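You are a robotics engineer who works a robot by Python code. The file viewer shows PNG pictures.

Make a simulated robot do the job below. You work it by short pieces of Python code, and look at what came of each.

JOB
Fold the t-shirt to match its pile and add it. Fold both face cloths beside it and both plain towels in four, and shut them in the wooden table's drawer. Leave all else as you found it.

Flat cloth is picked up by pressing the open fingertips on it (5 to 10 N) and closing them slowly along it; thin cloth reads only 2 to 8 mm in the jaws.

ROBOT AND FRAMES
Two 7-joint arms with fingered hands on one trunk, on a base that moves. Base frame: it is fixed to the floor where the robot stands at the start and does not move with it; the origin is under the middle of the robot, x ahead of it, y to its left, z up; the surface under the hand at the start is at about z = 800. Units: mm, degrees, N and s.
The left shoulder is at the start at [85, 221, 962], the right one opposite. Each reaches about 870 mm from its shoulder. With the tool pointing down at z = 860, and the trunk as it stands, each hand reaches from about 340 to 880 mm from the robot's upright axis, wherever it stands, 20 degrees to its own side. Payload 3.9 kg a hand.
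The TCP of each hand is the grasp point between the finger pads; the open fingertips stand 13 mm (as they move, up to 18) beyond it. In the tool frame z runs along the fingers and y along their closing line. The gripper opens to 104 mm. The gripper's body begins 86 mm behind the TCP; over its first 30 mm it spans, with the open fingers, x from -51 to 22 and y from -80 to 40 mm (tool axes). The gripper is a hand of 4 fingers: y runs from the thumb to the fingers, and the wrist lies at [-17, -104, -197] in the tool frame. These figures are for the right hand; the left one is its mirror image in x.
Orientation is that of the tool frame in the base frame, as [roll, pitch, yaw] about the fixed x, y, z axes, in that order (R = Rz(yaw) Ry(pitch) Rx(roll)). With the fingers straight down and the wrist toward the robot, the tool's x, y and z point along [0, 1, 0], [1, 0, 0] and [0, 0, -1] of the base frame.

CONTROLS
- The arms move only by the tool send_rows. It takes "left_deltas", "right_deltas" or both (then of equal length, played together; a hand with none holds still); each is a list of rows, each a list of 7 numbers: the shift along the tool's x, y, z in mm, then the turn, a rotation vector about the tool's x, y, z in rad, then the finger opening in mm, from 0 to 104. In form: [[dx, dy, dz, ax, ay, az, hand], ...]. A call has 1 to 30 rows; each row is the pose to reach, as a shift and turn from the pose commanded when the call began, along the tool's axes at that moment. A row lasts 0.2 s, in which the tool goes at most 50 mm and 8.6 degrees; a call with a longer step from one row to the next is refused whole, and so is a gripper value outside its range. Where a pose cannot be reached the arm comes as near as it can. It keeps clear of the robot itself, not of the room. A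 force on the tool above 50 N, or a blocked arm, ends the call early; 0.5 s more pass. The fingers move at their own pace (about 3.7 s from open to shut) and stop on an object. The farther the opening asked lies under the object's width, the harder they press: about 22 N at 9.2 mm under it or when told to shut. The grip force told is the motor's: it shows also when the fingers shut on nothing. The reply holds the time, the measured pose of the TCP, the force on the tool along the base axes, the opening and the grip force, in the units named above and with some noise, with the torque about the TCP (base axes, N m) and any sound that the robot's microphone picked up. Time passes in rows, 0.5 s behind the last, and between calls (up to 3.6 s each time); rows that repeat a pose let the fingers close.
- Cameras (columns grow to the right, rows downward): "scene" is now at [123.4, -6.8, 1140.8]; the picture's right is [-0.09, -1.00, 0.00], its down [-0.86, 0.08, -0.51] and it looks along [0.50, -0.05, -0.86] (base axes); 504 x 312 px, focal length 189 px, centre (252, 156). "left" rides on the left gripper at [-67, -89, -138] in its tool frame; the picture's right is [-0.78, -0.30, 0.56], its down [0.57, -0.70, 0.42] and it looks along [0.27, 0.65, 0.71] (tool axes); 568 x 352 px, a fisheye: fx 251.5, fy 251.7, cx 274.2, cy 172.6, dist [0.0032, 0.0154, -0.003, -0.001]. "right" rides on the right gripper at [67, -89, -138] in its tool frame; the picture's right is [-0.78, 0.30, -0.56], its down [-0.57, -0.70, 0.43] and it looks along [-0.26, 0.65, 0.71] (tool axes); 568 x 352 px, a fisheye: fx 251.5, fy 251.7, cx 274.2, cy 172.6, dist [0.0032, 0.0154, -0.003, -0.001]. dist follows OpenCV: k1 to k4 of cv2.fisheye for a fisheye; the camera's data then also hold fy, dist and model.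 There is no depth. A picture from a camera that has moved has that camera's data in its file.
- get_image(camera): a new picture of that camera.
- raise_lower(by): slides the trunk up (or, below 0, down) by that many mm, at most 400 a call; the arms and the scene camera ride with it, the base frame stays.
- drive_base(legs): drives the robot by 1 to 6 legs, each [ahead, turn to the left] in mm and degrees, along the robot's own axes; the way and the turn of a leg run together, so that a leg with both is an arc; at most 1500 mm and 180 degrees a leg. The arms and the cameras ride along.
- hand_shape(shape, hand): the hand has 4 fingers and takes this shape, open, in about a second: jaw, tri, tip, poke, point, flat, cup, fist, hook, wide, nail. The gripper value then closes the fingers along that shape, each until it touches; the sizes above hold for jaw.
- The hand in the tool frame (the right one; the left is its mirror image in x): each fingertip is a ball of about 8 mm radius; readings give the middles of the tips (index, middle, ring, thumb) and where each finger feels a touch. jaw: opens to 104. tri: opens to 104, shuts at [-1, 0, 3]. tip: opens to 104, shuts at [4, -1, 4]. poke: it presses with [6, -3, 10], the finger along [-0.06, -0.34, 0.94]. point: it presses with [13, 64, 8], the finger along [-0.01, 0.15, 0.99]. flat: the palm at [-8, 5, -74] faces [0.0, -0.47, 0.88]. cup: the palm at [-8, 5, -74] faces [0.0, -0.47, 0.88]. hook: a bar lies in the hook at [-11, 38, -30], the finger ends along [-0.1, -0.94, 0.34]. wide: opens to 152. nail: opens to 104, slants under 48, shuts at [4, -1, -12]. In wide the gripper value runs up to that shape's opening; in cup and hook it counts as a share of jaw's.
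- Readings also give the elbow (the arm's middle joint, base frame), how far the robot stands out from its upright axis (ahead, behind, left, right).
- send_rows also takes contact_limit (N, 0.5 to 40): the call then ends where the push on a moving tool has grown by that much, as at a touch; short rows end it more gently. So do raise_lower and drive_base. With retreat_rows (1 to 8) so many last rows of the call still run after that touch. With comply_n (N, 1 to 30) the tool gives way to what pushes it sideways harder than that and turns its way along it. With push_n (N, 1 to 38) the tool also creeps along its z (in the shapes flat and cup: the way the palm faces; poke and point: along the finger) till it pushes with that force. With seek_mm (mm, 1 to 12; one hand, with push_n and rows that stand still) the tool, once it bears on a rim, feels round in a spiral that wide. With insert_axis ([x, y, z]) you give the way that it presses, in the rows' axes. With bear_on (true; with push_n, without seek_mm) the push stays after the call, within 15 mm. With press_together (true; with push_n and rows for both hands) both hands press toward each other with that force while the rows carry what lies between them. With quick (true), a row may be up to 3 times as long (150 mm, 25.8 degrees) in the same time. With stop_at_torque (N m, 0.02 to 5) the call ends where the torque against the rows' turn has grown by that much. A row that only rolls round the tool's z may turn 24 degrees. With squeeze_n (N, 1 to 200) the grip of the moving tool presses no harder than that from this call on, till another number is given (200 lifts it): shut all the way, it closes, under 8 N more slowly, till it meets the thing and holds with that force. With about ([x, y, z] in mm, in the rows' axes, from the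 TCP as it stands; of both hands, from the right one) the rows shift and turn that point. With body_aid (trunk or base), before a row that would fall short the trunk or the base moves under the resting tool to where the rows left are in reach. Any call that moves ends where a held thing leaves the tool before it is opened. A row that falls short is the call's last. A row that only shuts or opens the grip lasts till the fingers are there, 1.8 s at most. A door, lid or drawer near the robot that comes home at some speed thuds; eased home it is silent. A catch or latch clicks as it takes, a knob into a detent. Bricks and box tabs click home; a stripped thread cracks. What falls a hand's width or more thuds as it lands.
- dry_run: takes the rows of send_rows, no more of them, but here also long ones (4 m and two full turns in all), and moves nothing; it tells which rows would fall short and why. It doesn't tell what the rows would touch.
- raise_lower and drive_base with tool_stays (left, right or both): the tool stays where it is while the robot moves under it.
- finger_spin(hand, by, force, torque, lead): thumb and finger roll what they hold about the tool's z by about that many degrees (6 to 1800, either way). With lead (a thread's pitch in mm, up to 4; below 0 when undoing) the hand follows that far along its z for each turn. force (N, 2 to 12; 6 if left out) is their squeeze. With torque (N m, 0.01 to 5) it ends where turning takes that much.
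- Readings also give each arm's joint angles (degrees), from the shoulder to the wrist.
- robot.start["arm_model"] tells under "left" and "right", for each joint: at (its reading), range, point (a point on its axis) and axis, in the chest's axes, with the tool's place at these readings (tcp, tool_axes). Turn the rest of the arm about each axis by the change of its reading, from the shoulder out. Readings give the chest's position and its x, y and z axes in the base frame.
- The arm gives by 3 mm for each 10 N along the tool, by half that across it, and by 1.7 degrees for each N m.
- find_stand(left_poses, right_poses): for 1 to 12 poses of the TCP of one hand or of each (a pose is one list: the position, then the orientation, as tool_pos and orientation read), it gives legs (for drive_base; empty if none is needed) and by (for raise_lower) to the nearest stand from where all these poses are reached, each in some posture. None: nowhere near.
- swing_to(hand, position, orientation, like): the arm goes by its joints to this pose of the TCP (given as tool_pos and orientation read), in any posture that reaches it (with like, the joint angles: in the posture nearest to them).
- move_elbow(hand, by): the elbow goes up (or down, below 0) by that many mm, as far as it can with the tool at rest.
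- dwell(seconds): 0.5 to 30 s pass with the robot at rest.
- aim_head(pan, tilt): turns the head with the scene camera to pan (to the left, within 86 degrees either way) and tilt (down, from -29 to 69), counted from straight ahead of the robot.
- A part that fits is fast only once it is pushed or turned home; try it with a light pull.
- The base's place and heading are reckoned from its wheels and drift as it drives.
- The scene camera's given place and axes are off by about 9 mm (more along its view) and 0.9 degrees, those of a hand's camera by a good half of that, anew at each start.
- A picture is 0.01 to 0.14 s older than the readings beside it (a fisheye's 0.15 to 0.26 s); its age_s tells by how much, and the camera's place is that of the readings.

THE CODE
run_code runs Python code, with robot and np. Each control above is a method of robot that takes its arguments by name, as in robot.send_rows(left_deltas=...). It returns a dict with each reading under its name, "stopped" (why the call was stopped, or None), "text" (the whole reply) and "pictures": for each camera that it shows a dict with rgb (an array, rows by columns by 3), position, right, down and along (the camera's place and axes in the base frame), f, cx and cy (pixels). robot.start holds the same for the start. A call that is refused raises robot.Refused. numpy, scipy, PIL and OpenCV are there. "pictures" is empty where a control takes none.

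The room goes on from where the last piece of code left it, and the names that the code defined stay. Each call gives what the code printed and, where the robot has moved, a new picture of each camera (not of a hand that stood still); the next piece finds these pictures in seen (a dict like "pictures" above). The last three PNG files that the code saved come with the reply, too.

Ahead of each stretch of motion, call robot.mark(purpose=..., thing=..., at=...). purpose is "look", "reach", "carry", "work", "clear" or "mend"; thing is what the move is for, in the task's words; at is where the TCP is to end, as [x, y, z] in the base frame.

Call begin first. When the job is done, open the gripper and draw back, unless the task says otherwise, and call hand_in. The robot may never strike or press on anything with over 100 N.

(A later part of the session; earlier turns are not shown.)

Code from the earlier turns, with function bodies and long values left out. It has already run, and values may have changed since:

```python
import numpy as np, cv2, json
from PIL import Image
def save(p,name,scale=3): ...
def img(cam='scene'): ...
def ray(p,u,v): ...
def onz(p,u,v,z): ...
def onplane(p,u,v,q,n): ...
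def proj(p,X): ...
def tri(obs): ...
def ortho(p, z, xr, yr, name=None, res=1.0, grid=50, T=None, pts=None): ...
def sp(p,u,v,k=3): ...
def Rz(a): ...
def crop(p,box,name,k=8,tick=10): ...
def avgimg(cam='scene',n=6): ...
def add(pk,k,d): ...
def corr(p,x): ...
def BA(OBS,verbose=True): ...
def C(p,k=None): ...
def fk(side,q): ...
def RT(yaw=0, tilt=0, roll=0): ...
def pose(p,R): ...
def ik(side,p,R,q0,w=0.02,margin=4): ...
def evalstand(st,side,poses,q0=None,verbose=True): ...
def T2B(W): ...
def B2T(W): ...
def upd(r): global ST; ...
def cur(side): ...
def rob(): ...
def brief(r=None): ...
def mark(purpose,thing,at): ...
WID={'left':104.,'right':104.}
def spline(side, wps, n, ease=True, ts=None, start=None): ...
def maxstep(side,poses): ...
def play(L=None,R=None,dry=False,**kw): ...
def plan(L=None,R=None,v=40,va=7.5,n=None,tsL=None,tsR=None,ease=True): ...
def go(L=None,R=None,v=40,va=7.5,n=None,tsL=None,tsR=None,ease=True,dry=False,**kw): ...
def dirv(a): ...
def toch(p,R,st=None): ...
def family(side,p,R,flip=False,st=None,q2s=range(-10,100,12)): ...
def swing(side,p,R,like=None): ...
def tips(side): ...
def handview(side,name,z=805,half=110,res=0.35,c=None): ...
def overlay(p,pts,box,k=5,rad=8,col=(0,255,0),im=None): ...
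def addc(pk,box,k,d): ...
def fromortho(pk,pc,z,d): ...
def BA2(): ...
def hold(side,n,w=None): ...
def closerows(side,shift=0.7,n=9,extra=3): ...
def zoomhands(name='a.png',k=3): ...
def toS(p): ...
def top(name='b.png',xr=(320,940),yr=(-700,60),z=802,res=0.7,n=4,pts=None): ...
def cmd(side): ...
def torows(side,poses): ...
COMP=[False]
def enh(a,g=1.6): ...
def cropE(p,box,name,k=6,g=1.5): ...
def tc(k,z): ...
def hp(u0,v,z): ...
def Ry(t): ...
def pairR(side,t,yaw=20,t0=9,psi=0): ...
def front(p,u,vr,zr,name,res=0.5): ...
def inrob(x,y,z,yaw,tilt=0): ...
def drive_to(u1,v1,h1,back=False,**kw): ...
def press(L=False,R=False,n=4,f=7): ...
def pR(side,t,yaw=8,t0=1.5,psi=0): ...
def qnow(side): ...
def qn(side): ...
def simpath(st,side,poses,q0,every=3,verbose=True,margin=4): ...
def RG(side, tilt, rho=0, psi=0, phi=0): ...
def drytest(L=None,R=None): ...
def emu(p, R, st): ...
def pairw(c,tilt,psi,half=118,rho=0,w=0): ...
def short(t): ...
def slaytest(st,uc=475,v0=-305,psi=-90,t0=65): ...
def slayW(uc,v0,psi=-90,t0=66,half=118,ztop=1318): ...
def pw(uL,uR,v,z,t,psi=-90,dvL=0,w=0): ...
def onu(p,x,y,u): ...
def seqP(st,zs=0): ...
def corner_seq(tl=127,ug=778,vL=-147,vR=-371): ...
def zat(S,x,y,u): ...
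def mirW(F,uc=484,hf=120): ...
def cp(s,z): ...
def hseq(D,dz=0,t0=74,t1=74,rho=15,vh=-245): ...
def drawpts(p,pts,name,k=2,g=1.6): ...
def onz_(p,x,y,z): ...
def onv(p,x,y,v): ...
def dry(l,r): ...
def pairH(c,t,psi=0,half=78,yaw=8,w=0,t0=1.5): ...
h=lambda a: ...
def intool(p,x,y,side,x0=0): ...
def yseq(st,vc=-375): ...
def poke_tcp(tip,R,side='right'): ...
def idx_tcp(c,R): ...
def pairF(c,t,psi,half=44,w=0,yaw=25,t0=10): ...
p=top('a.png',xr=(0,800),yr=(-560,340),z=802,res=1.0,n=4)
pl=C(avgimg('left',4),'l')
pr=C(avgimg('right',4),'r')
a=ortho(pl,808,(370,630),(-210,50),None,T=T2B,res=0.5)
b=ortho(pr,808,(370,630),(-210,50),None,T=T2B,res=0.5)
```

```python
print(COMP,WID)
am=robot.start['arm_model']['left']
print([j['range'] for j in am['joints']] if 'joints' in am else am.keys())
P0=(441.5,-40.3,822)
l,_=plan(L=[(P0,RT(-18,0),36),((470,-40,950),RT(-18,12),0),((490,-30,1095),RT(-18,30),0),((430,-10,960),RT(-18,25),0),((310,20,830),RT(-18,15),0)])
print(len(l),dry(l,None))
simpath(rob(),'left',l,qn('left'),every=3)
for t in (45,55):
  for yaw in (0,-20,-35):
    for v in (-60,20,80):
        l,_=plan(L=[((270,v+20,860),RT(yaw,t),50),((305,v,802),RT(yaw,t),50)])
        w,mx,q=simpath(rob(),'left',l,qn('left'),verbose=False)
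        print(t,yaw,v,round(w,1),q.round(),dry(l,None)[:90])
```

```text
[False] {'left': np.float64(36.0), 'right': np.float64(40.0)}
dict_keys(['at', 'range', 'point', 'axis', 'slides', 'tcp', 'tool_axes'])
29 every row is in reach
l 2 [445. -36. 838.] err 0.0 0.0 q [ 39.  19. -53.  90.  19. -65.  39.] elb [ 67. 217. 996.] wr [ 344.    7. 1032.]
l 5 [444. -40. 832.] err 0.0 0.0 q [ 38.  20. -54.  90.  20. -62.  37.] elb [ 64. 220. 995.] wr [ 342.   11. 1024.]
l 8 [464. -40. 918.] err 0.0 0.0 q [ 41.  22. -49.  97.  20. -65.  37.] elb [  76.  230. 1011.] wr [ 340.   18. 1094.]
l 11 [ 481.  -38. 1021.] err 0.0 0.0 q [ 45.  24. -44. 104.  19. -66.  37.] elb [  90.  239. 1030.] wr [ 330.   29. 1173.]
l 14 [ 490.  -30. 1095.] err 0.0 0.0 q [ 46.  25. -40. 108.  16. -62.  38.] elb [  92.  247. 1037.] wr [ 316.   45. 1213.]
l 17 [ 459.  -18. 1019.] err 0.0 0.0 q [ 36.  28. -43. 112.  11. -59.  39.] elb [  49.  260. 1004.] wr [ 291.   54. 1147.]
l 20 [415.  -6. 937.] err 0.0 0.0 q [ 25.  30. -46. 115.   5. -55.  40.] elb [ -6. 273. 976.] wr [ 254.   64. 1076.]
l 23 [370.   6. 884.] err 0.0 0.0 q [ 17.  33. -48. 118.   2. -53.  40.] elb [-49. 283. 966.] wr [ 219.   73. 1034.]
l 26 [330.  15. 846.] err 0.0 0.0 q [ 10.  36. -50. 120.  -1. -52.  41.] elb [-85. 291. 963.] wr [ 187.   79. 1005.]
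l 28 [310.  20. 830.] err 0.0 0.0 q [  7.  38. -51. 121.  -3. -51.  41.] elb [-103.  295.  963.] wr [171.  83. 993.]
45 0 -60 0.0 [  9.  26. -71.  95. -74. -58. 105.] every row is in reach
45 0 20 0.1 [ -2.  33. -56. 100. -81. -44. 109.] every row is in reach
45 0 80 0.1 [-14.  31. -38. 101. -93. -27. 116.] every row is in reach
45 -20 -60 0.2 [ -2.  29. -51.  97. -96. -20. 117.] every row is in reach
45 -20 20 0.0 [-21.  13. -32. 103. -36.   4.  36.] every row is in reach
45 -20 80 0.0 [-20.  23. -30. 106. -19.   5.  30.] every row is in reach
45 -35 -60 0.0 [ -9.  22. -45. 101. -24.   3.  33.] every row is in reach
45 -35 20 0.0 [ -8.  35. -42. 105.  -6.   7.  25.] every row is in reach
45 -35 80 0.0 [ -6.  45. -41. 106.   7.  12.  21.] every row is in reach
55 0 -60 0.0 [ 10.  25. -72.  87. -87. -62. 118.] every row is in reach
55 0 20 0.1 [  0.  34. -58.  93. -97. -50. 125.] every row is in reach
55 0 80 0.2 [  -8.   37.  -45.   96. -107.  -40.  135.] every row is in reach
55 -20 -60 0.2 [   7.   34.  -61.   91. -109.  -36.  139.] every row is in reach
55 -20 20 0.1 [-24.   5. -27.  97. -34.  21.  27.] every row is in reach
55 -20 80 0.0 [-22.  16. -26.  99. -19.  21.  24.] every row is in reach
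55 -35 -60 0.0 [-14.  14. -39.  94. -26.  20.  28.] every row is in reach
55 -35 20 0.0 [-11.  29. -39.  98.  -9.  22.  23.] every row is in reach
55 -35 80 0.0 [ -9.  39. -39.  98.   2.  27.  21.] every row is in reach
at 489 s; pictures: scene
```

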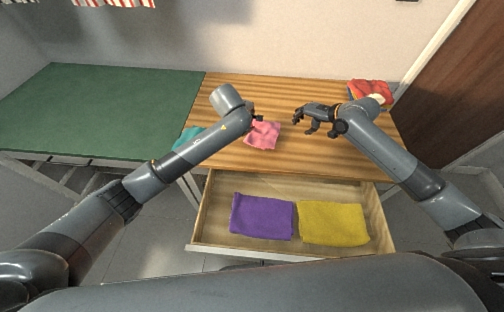

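```python
mark('mend','face cloths',P0)
go(L=[(P0,RT(-18,0),36)],v=25)
press(True,False,5,8); brief()
play(closerows('left',0,10),None,push_n=8); brief()
COMP[0]=True
mark('mend','face cloths',(462,-42,890))
go(L=[((447,-41,850),RT(-18,3),0),((462,-42,890),RT(-18,8),0)],v=22)
COMP[0]=False
brief()
def look(cams=('left','right'),g=1.2,n=3):
    out={}
    for c,nm in zip(cams,('a.png','b.png','c.png')):
        p=C(avgimg(c,n),{'left':'l','right':'r','scene':None}[c]); out[c]=p
        H,W=p['rgb'].shape[:2]
        Image.fromarray(enh(p['rgb'],g)).resize((2*W,2*H),Image.LANCZOS).save(nm)
    return out
V=look()
```

```text
t 491.9 stopped None rob [-155.6 -101.5   10.6 1201.8]
  l [441.3 -41.3 815.5] z [0.0, -0.0, -1.0] yaw -17.8 F [-1.1, -0.4, 6.9] w 35.1 g 0.0 q [38, 19, -54, 87, 21, -62, 36] elb [ 64. 212. 993.]
  r [ 470.6 -235.2  894.7] z [0.18, 0.18, -0.97] yaw 45.2 F [1.0, -0.8, -0.4] w 38.5 g 0.1 q [11, 54, -18, 112, 59, -46, -4] elb [  67. -518. 1032.]
   | left_mean force: [-0.57, -0.09, 3.88]
   | right_mean force: [0.88, -0.74, -0.16]
   | left joints allow a turn about the tool's z of: [90.0, -80.0]
t 495.3 stopped None rob [-155.6 -101.5   10.6 1201.7]
  l [442.4 -41.9 814.1] z [0.01, -0.0, -1.0] yaw -17.8 F [1.2, 0.3, 8.5] w 10.7 g 22.3 q [38, 18, -54, 86, 21, -61, 36] elb [ 64. 211. 993.]
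  r [ 470.8 -235.2  894.7] z [0.18, 0.18, -0.97] yaw 45.2 F [0.9, -0.7, -0.2] w 38.5 g 0.0 q [11, 54, -18, 112, 59, -46, -4] elb [  67. -518. 1032.]
   | left_mean force: [1.43, 0.24, 7.62]
   | right_mean force: [0.88, -0.76, -0.19]
   | left joints allow a turn about the tool's z of: [90.0, -80.0]
t 496.8 stopped None rob [-155.6 -101.5   10.6 1201.4]
  l [461.5 -41.4 889.1] z [0.12, -0.03, -0.99] yaw -18.0 F [-0.4, -0.1, -0.6] w 8.1 g 22.0 q [40, 21, -50, 94, 20, -64, 36] elb [  72.  222. 1003.]
  r [ 471.7 -234.9  894.2] z [0.18, 0.18, -0.97] yaw 45.2 F [0.8, -0.6, -0.3] w 38.5 g 0.1 q [11, 54, -18, 112, 59, -46, -4] elb [  67. -518. 1032.]
   | left joints allow a turn about the tool's z of: [110.0, -90.0]
at 497 s; pictures: scene, left, a.png, b.png
```

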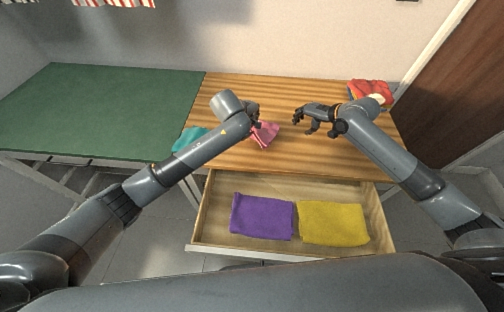

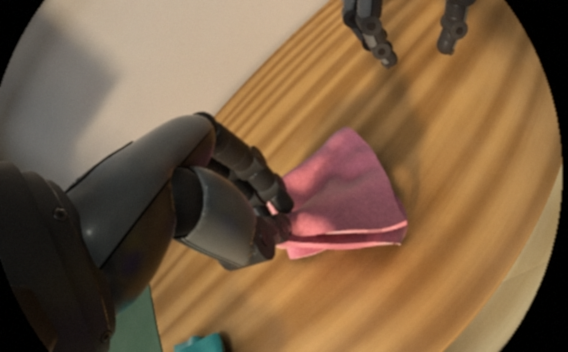

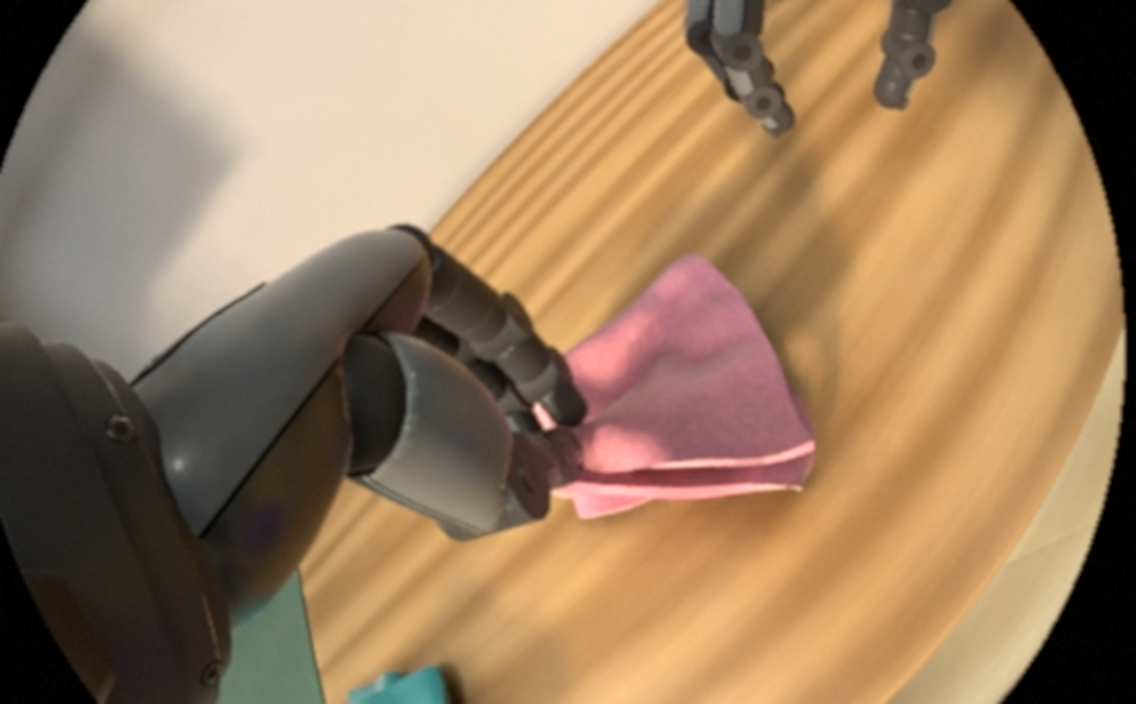

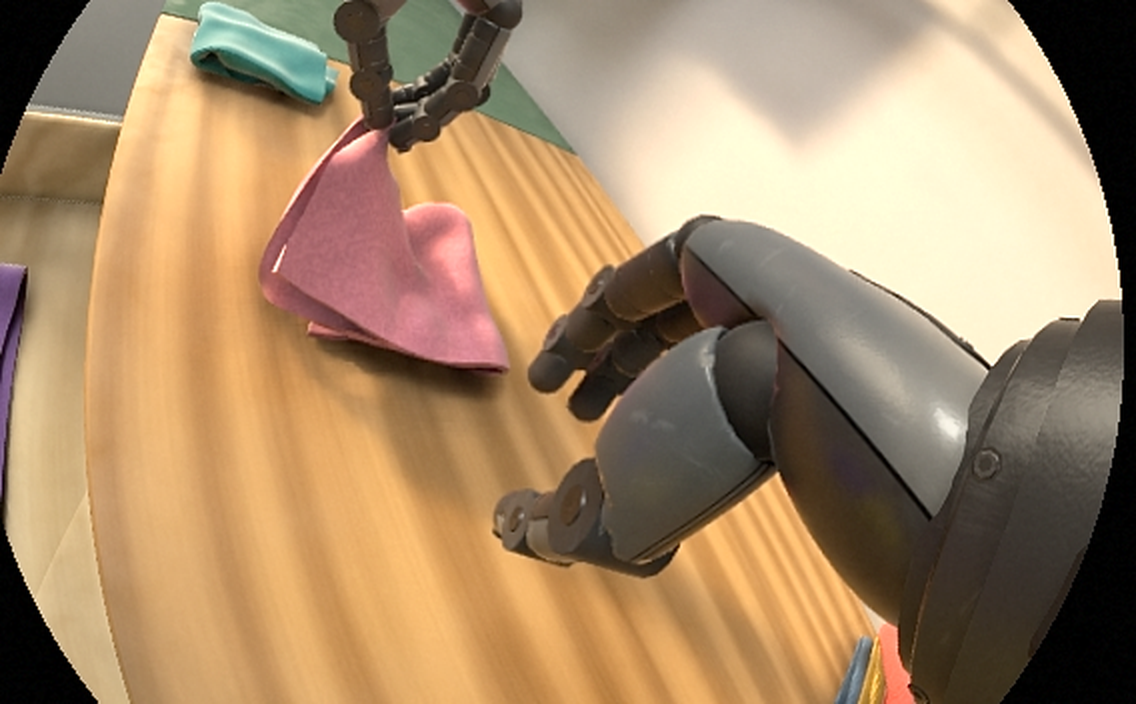

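```python
mark('mend','face cloths',(520,-48,1095))
go(L=[((490,-46,980),RT(-18,16),0),((520,-48,1095),RT(-18,25),0)],v=32)
brief()
V=look(('left','right','scene'))
```

```text
t 499.1 stopped None rob [-155.6 -101.5   10.6 1201.8]
  l [ 520.   -47.3 1095.9] z [0.4, -0.13, -0.91] yaw -18.2 F [-0.3, 0.4, -0.4] w 4.4 g 22.2 q [53, 21, -39, 98, 21, -64, 35] elb [ 120.  219. 1060.]
  r [ 471.8 -234.7  894.2] z [0.18, 0.18, -0.97] yaw 45.2 F [0.9, -0.8, -0.1] w 38.5 g 0.0 q [11, 54, -18, 112, 59, -46, -4] elb [  67. -518. 1033.]
   | left joints allow a turn about the tool's z of: [120.0, -110.0]
at 501 s; pictures: scene, left, a.png, b.png, c.png
```

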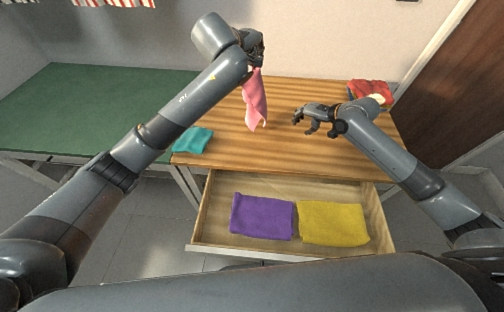

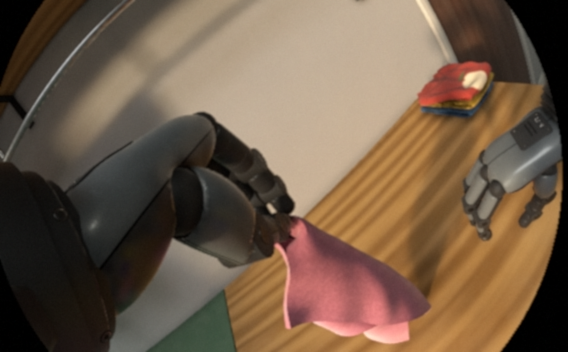

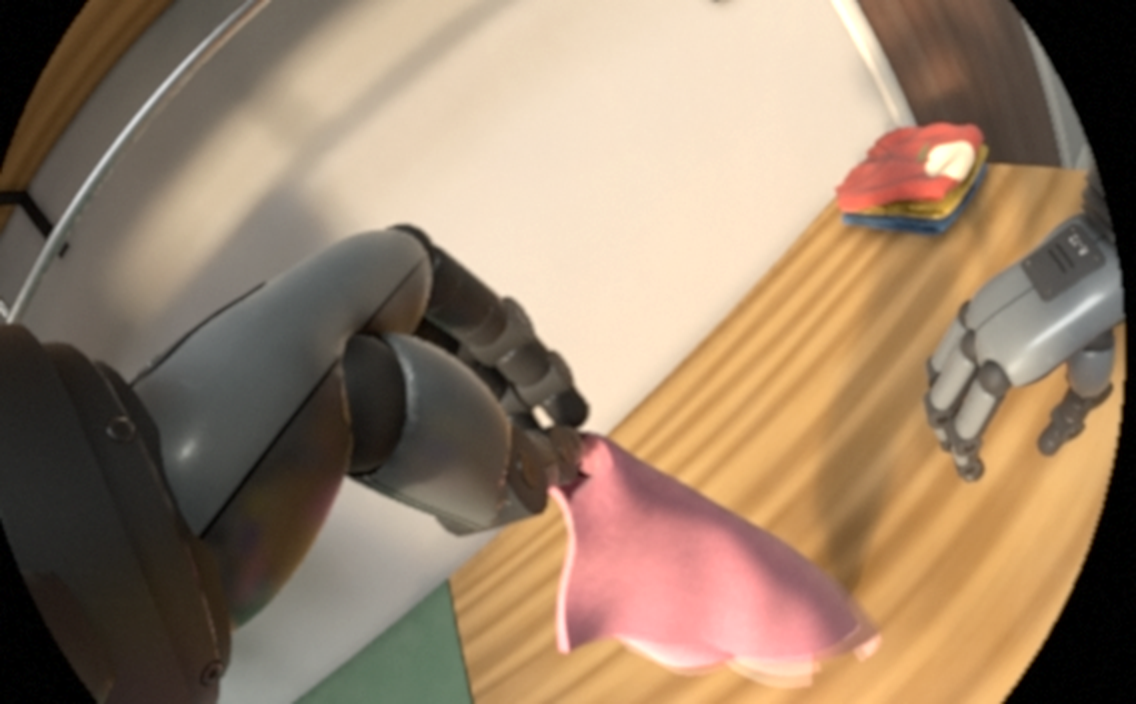

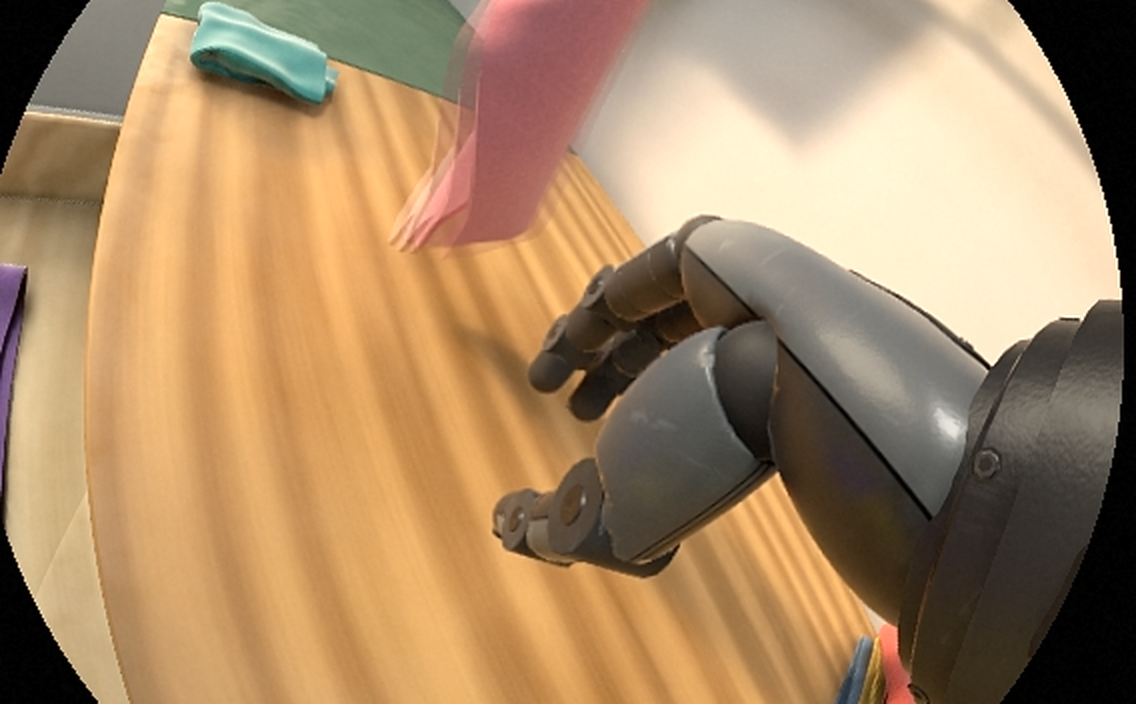

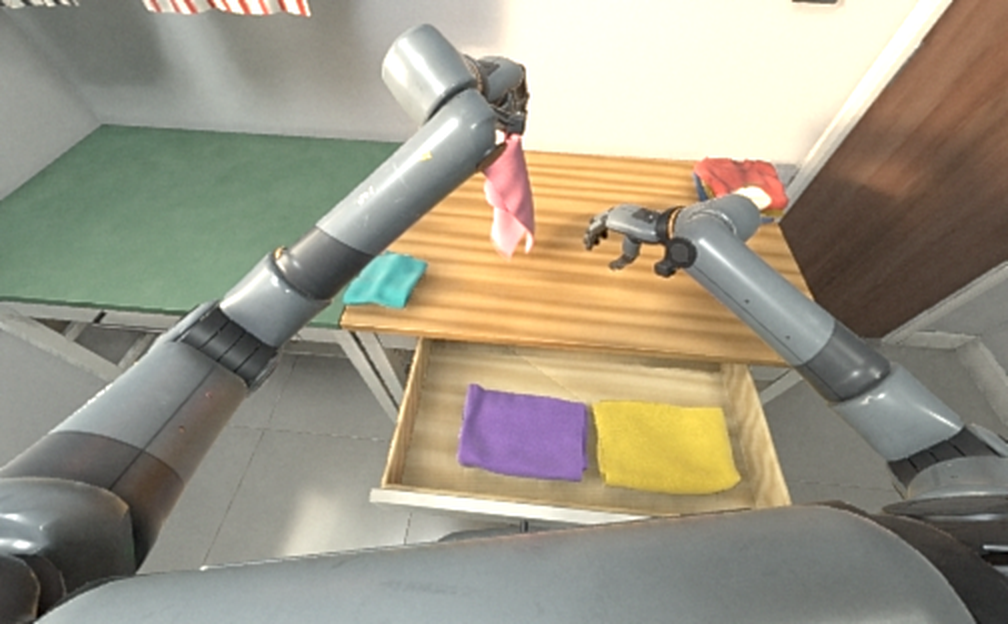

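```python
V={c:C(avgimg(c,4),{'left':'l','right':'r','scene':None}[c]) for c in ('left','right','scene')}
cropE(V['left'],(240,180,470,352),'a.png',5,1.2)
cropE(V['right'],(170,0,360,150),'b.png',5,1.2)
cropE(V['scene'],(215,50,295,145),'c.png',10,1.1)
```

```text
at 503 s; pictures: a.png, b.png, c.png
```

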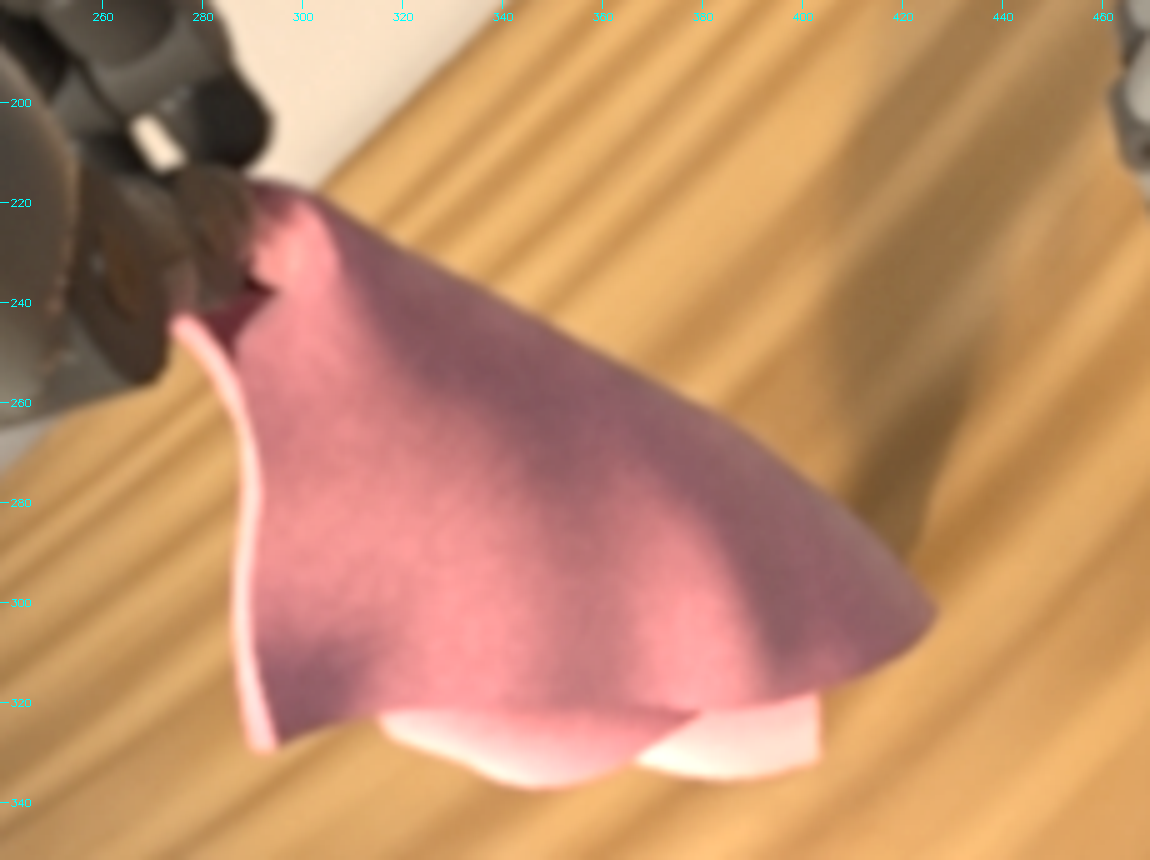

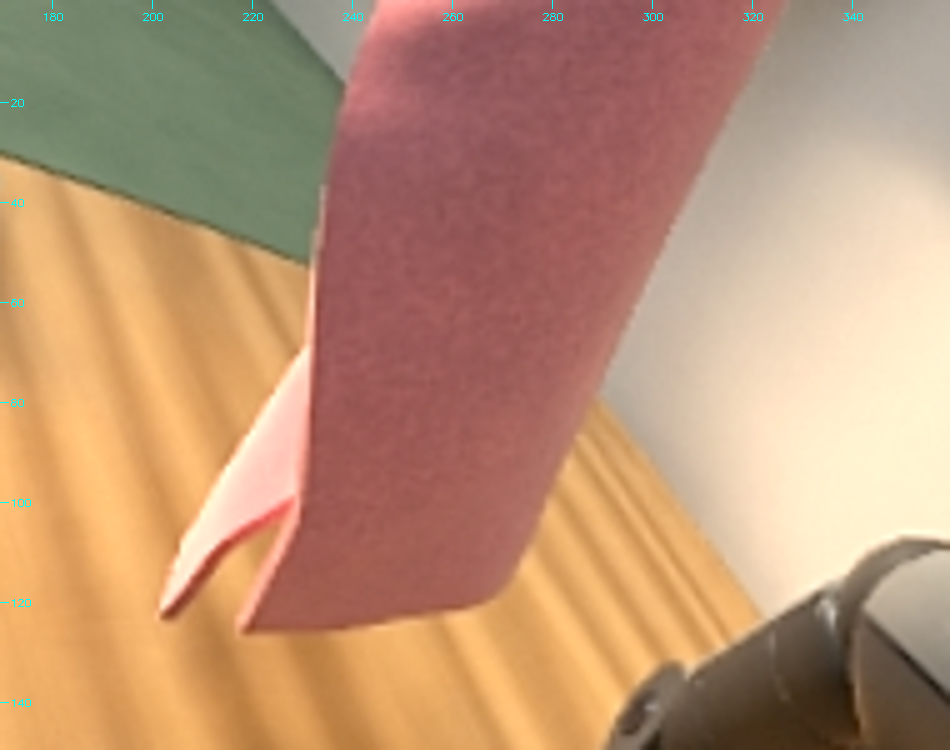

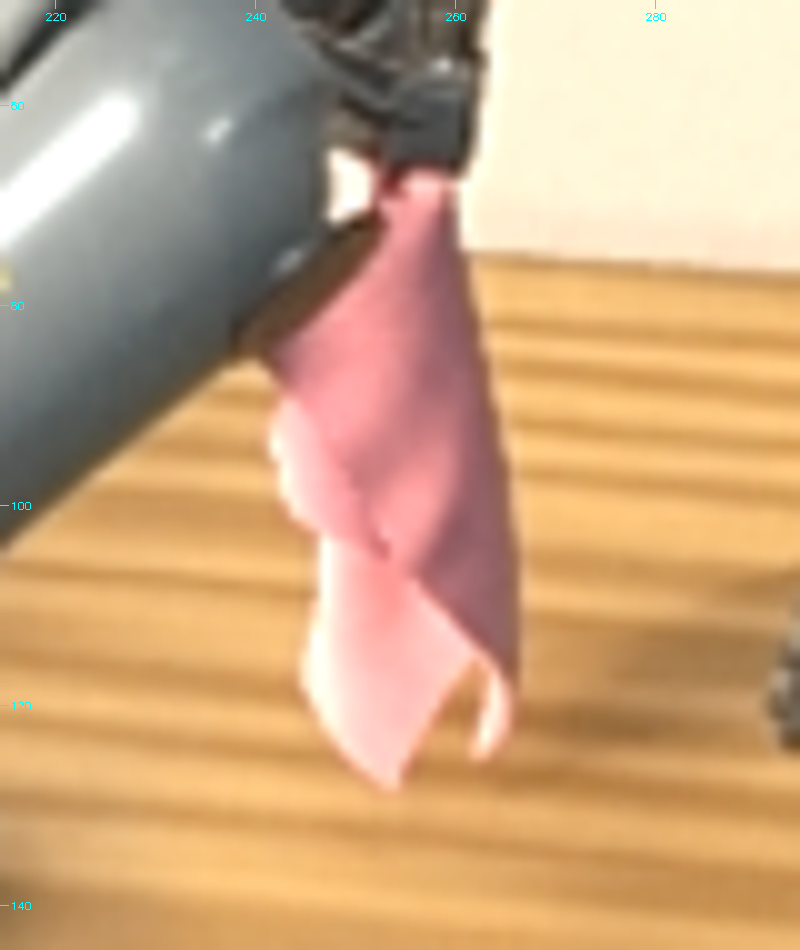

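```python
S,Lc,Rc=V['scene'],V['left'],V['right']
def T3(*obs):
    X,e=tri(list(obs)); return B2T(X).round(0),e
print('corner right layer',T3((S,263,125),(Rc,218.5,126)))
print('corner left layer',T3((S,254,128.5),(Rc,202,123)),T3((S,254,128.5),(Rc,202,123),(Lc,403.5,332)))
print('upper corner',T3((S,241.5,85),(Lc,292,329)))
print('upper corner2',T3((S,244,101),(Lc,348,337)),T3((S,242,93),(Lc,318,325)))
for v in (-90,-70,-50,-30,-10): print(v,'spine bottom',onv(Rc,268,120,v).round(),proj(S,T2B(onv(Rc,268,120,v))).round(1),proj(Lc,T2B(onv(Rc,268,120,v))).round(1),'| inner mid',onv(Rc,229,99,v).round(),proj(S,T2B(onv(Rc,229,99,v))).round(1))
print(B2T(Rc['position']),B2T(S['position']),B2T(Lc['position']))
```

```text
corner right layer (array([513., -92., 845.]), [2.7, 2.7])
corner left layer (array([520., -54., 813.]), [3.0, 3.0]) (array([519., -53., 813.]), [2.5, 4.3, 3.6])
upper corner (array([ 465.,  -13., 1058.]), [3.4, 3.4])
upper corner2 (array([479., -20., 985.]), [0.1, 0.1]) (array([ 494.,  -11., 1006.]), [1.5, 1.5])
-90 spine bottom [581. -90. 869.] [263.9 108.7] [385.5 273. ] | inner mid [506. -90. 885.] [263.2 118.4]
-70 spine bottom [606. -70. 855.] [259.4 107. ] [369.6 277.2] | inner mid [523. -70. 872.] [258.3 117.4]
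-50 spine bottom [632. -50. 840.] [255.2 105.4] [355.5 280.7] | inner mid [541. -50. 859.] [253.6 116.4]
-30 spine bottom [657. -30. 826.] [251.2 104. ] [343.2 283.5] | inner mid [558. -30. 846.] [249.2 115.5]
-10 spine bottom [683. -10. 811.] [247.5 102.6] [332.3 285.8] | inner mid [576. -10. 833.] [245.  114.6]
[ 346.5 -273.1 1002.6] [ -39.9  -87.5 1406.2] [ 368.8  -65.  1183.2]
at 503 s; pictures: none, as the robot has not moved
```

```python
print(am['range'])
for psi,c in ((-70,(533,-88,935)),(-45,(500,-80,935)),(-20,(490,-60,935))):
    for rho in (70,85):
        Rg=RG('right',0,rho,psi); c=np.array(c,float)
        _,r=plan(R=[(c-90*Rg[:,2],Rg,34),(c,Rg,34)])
        w,mx,q=simpath(rob(),'right',r,qn('right'),verbose=False)
        print(psi,rho,len(r),round(w,1),q.round(),dry(None,r)[:120])
```

```text
[[-66.0, 170.0], [-23.0, 147.0], [-147.0, 147.0], [2.0, 144.0], [-164.0, 164.0], [-115.0, 115.0], [-172.0, 172.0]]
-70 70 25 0.1 [ 11. -17. -12.  80. -80. -51. 149.] every row is in reach
-70 85 25 30.7 [  9. -13. -14.  79. -90. -46. 168.] right hand would fall short: row 21, 22, 23, 24, 25 (row 21: joint 7 at its end (1 is at the shoulder); short by 8.0 mm 
-45 70 22 0.1 [ -1. -19. -12.  98. -45. -28. 104.] every row is in reach
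-45 85 23 0.8 [ -3. -12.  -7.  89. -92. -10. 168.] every row is in reach
-20 70 19 0.0 [  3.  -3. -11. 106.  12. -36.  63.] every row is in reach
-20 85 21 0.0 [  1.  -6.  -7. 104.  35. -25.  47.] every row is in reach
at 503 s; pictures: scene
```

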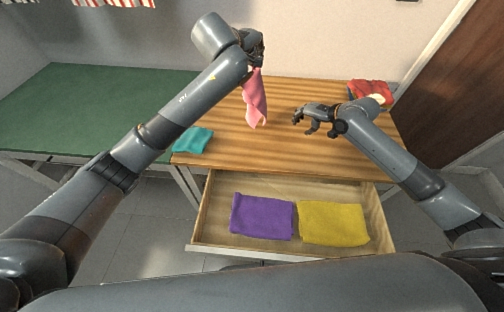

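```python
Rg=RG('right',0,85,-20); c=np.array([511,-42,944.])
pre=c-90*Rg[:,2]
l,r=plan(L=[((470,-30,1175),RT(42,25),0)],R=[(pre,Rg,36)],va=5.5,v=25)
print(len(l),dry(l,r))
simpath(rob(),'left',l,qn('left'),every=6); simpath(rob(),'right',r,qn('right'),every=6)
if dry(l,r).startswith('every'):
    mark('mend','face cloths',pre); play(l,r); brief()
```

```text
24 every row is in reach
l 5 [ 510.  -44. 1111.] err 0.0 0.0 q [ 54.  18. -41.  99.  10. -75.  46.] elb [ 127.  204. 1061.] wr [ 335.   -7. 1245.]
l 11 [ 495.  -39. 1135.] err 0.0 0.0 q [ 59.  12. -44.  96.  -1. -92.  59.] elb [ 144.  171. 1076.] wr [ 317.  -59. 1269.]
l 17 [ 480.  -33. 1160.] err 0.0 0.0 q [  66.    6.  -45.   88.   -8. -108.   68.] elb [ 159.  133. 1102.] wr [ 318. -109. 1294.]
l 23 [ 470.  -30. 1175.] err 0.0 0.0 q [  65.  -10.  -31.   76.  -31. -111.   62.] elb [ 145.   59. 1091.] wr [ 327. -136. 1309.]
r 5 [ 473. -214.  905.] err 0.0 0.0 q [  7.  49. -13. 111.  63. -43.   4.] elb [  56. -504. 1012.] wr [ 376. -361. 1042.]
r 11 [ 476. -180.  923.] err 0.0 0.0 q [  3.  37.  -9. 111.  63. -36.  20.] elb [  30. -467.  970.] wr [ 361. -353. 1006.]
r 17 [ 479. -147.  941.] err 0.0 0.0 q [ -1.  19.  -6. 111.  53. -30.  39.] elb [  -6. -392.  927.] wr [ 334. -315.  969.]
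r 23 [ 480. -126.  952.] err 0.0 0.0 q [ -3.   3.  -4. 112.  43. -28.  49.] elb [ -31. -319.  912.] wr [ 315. -276.  952.]
t 508.4 stopped None rob [-155.6 -101.5   10.6 1201. ]
  l [ 469.9  -29.  1174.1] z [0.31, 0.28, -0.91] yaw 42.0 F [-0.3, 0.3, -0.1] w 0.7 g 22.1 q [69, -1, -40, 79, -17, -115, 69] elb [ 159.   93. 1109.]
  r [ 480.3 -126.6  951.6] z [0.34, 0.94, -0.09] yaw -20.1 F [1.6, -0.4, -0.2] w 37.0 g 0.0 q [-3, 8, -8, 111, 39, -24, 56] elb [ -28. -342.  913.]
   | left joints allow a turn about the tool's z of: [180.0, -10.0]
   | right joints allow a turn about the tool's z of: [140.0, -300.0]
at 509 s; pictures: scene, right, left
```

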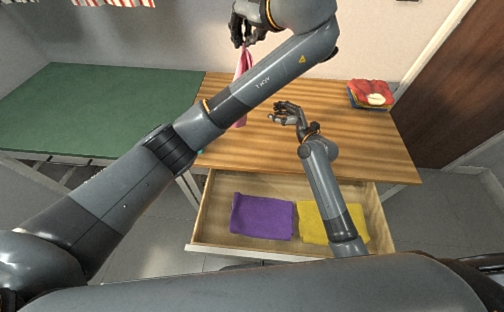

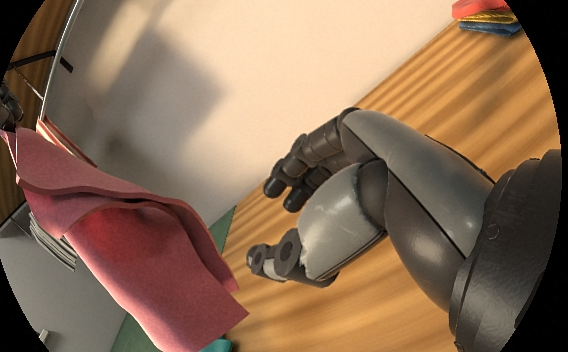

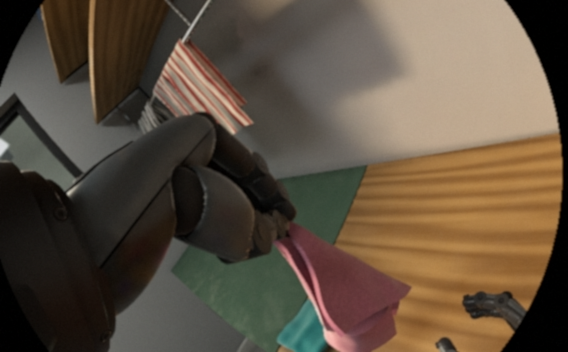

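```python
V=look(('left','right','scene'))
```

```text
at 512 s; pictures: a.png, b.png, c.png
```

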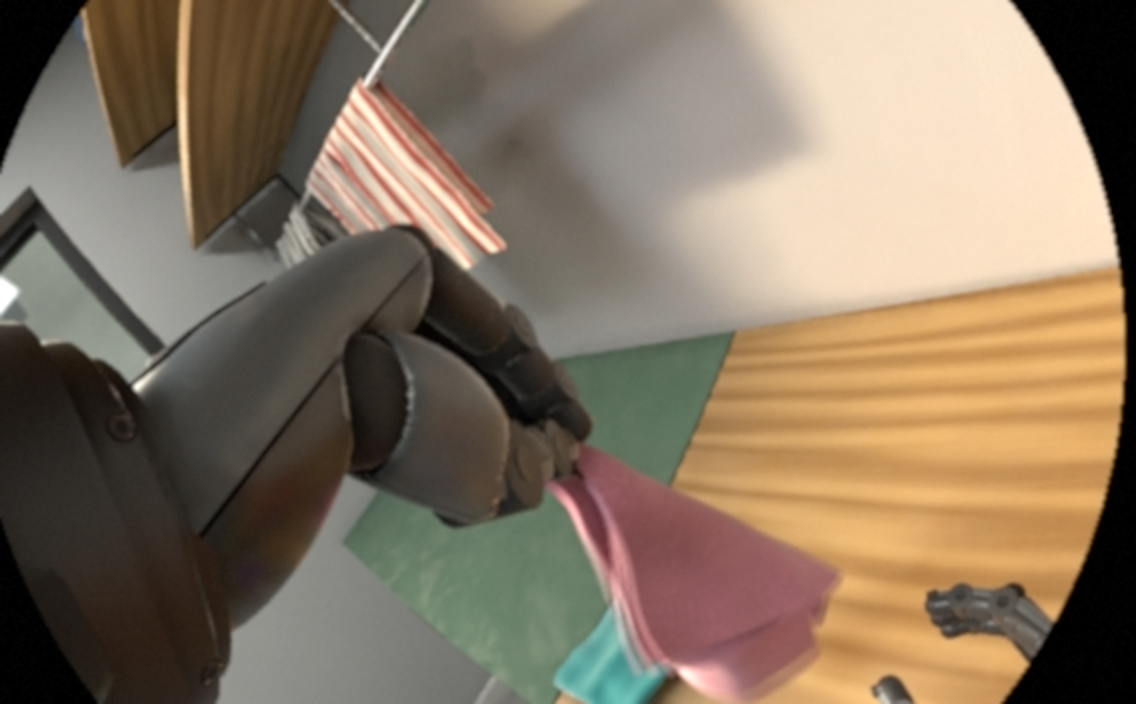

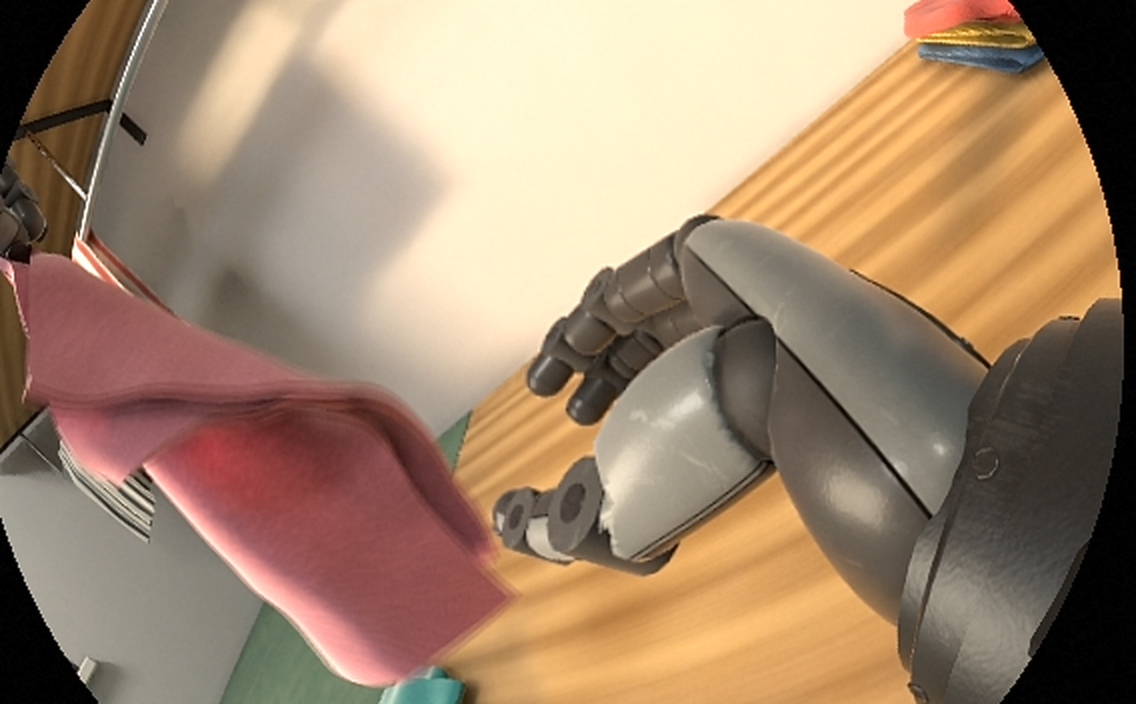

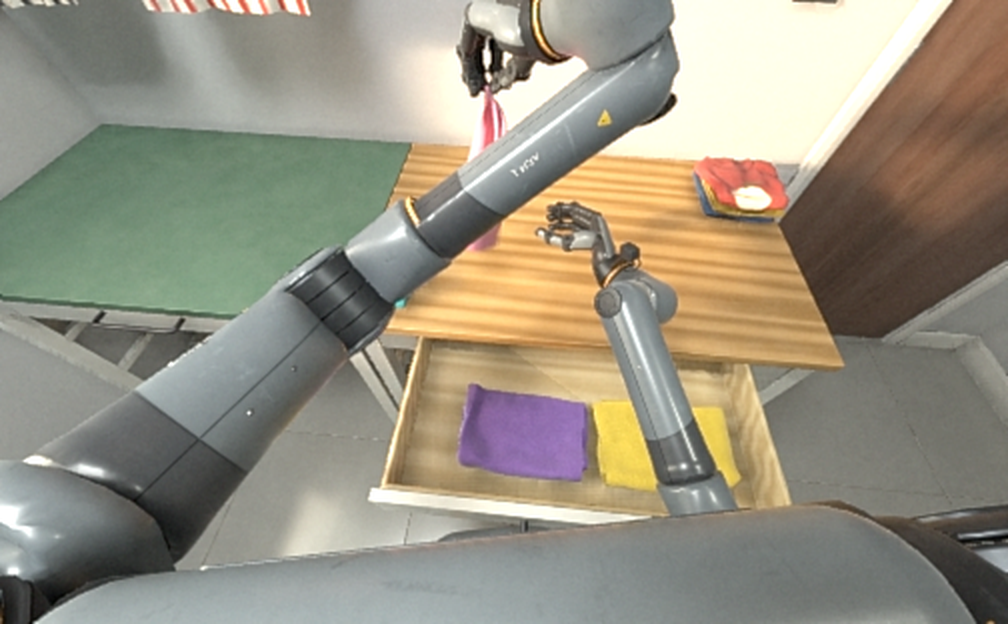

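```python
V={c:C(avgimg(c,3),{'left':'l','right':'r','scene':None}[c]) for c in ('left','right','scene')}
cropE(V['left'],(255,195,455,352),'a.png',6,1.3)
cropE(V['right'],(0,100,290,352),'b.png',4,1.3)
cropE(V['scene'],(205,30,290,140),'c.png',9,1.1)
```

```text
at 514 s; pictures: a.png, b.png, c.png
```

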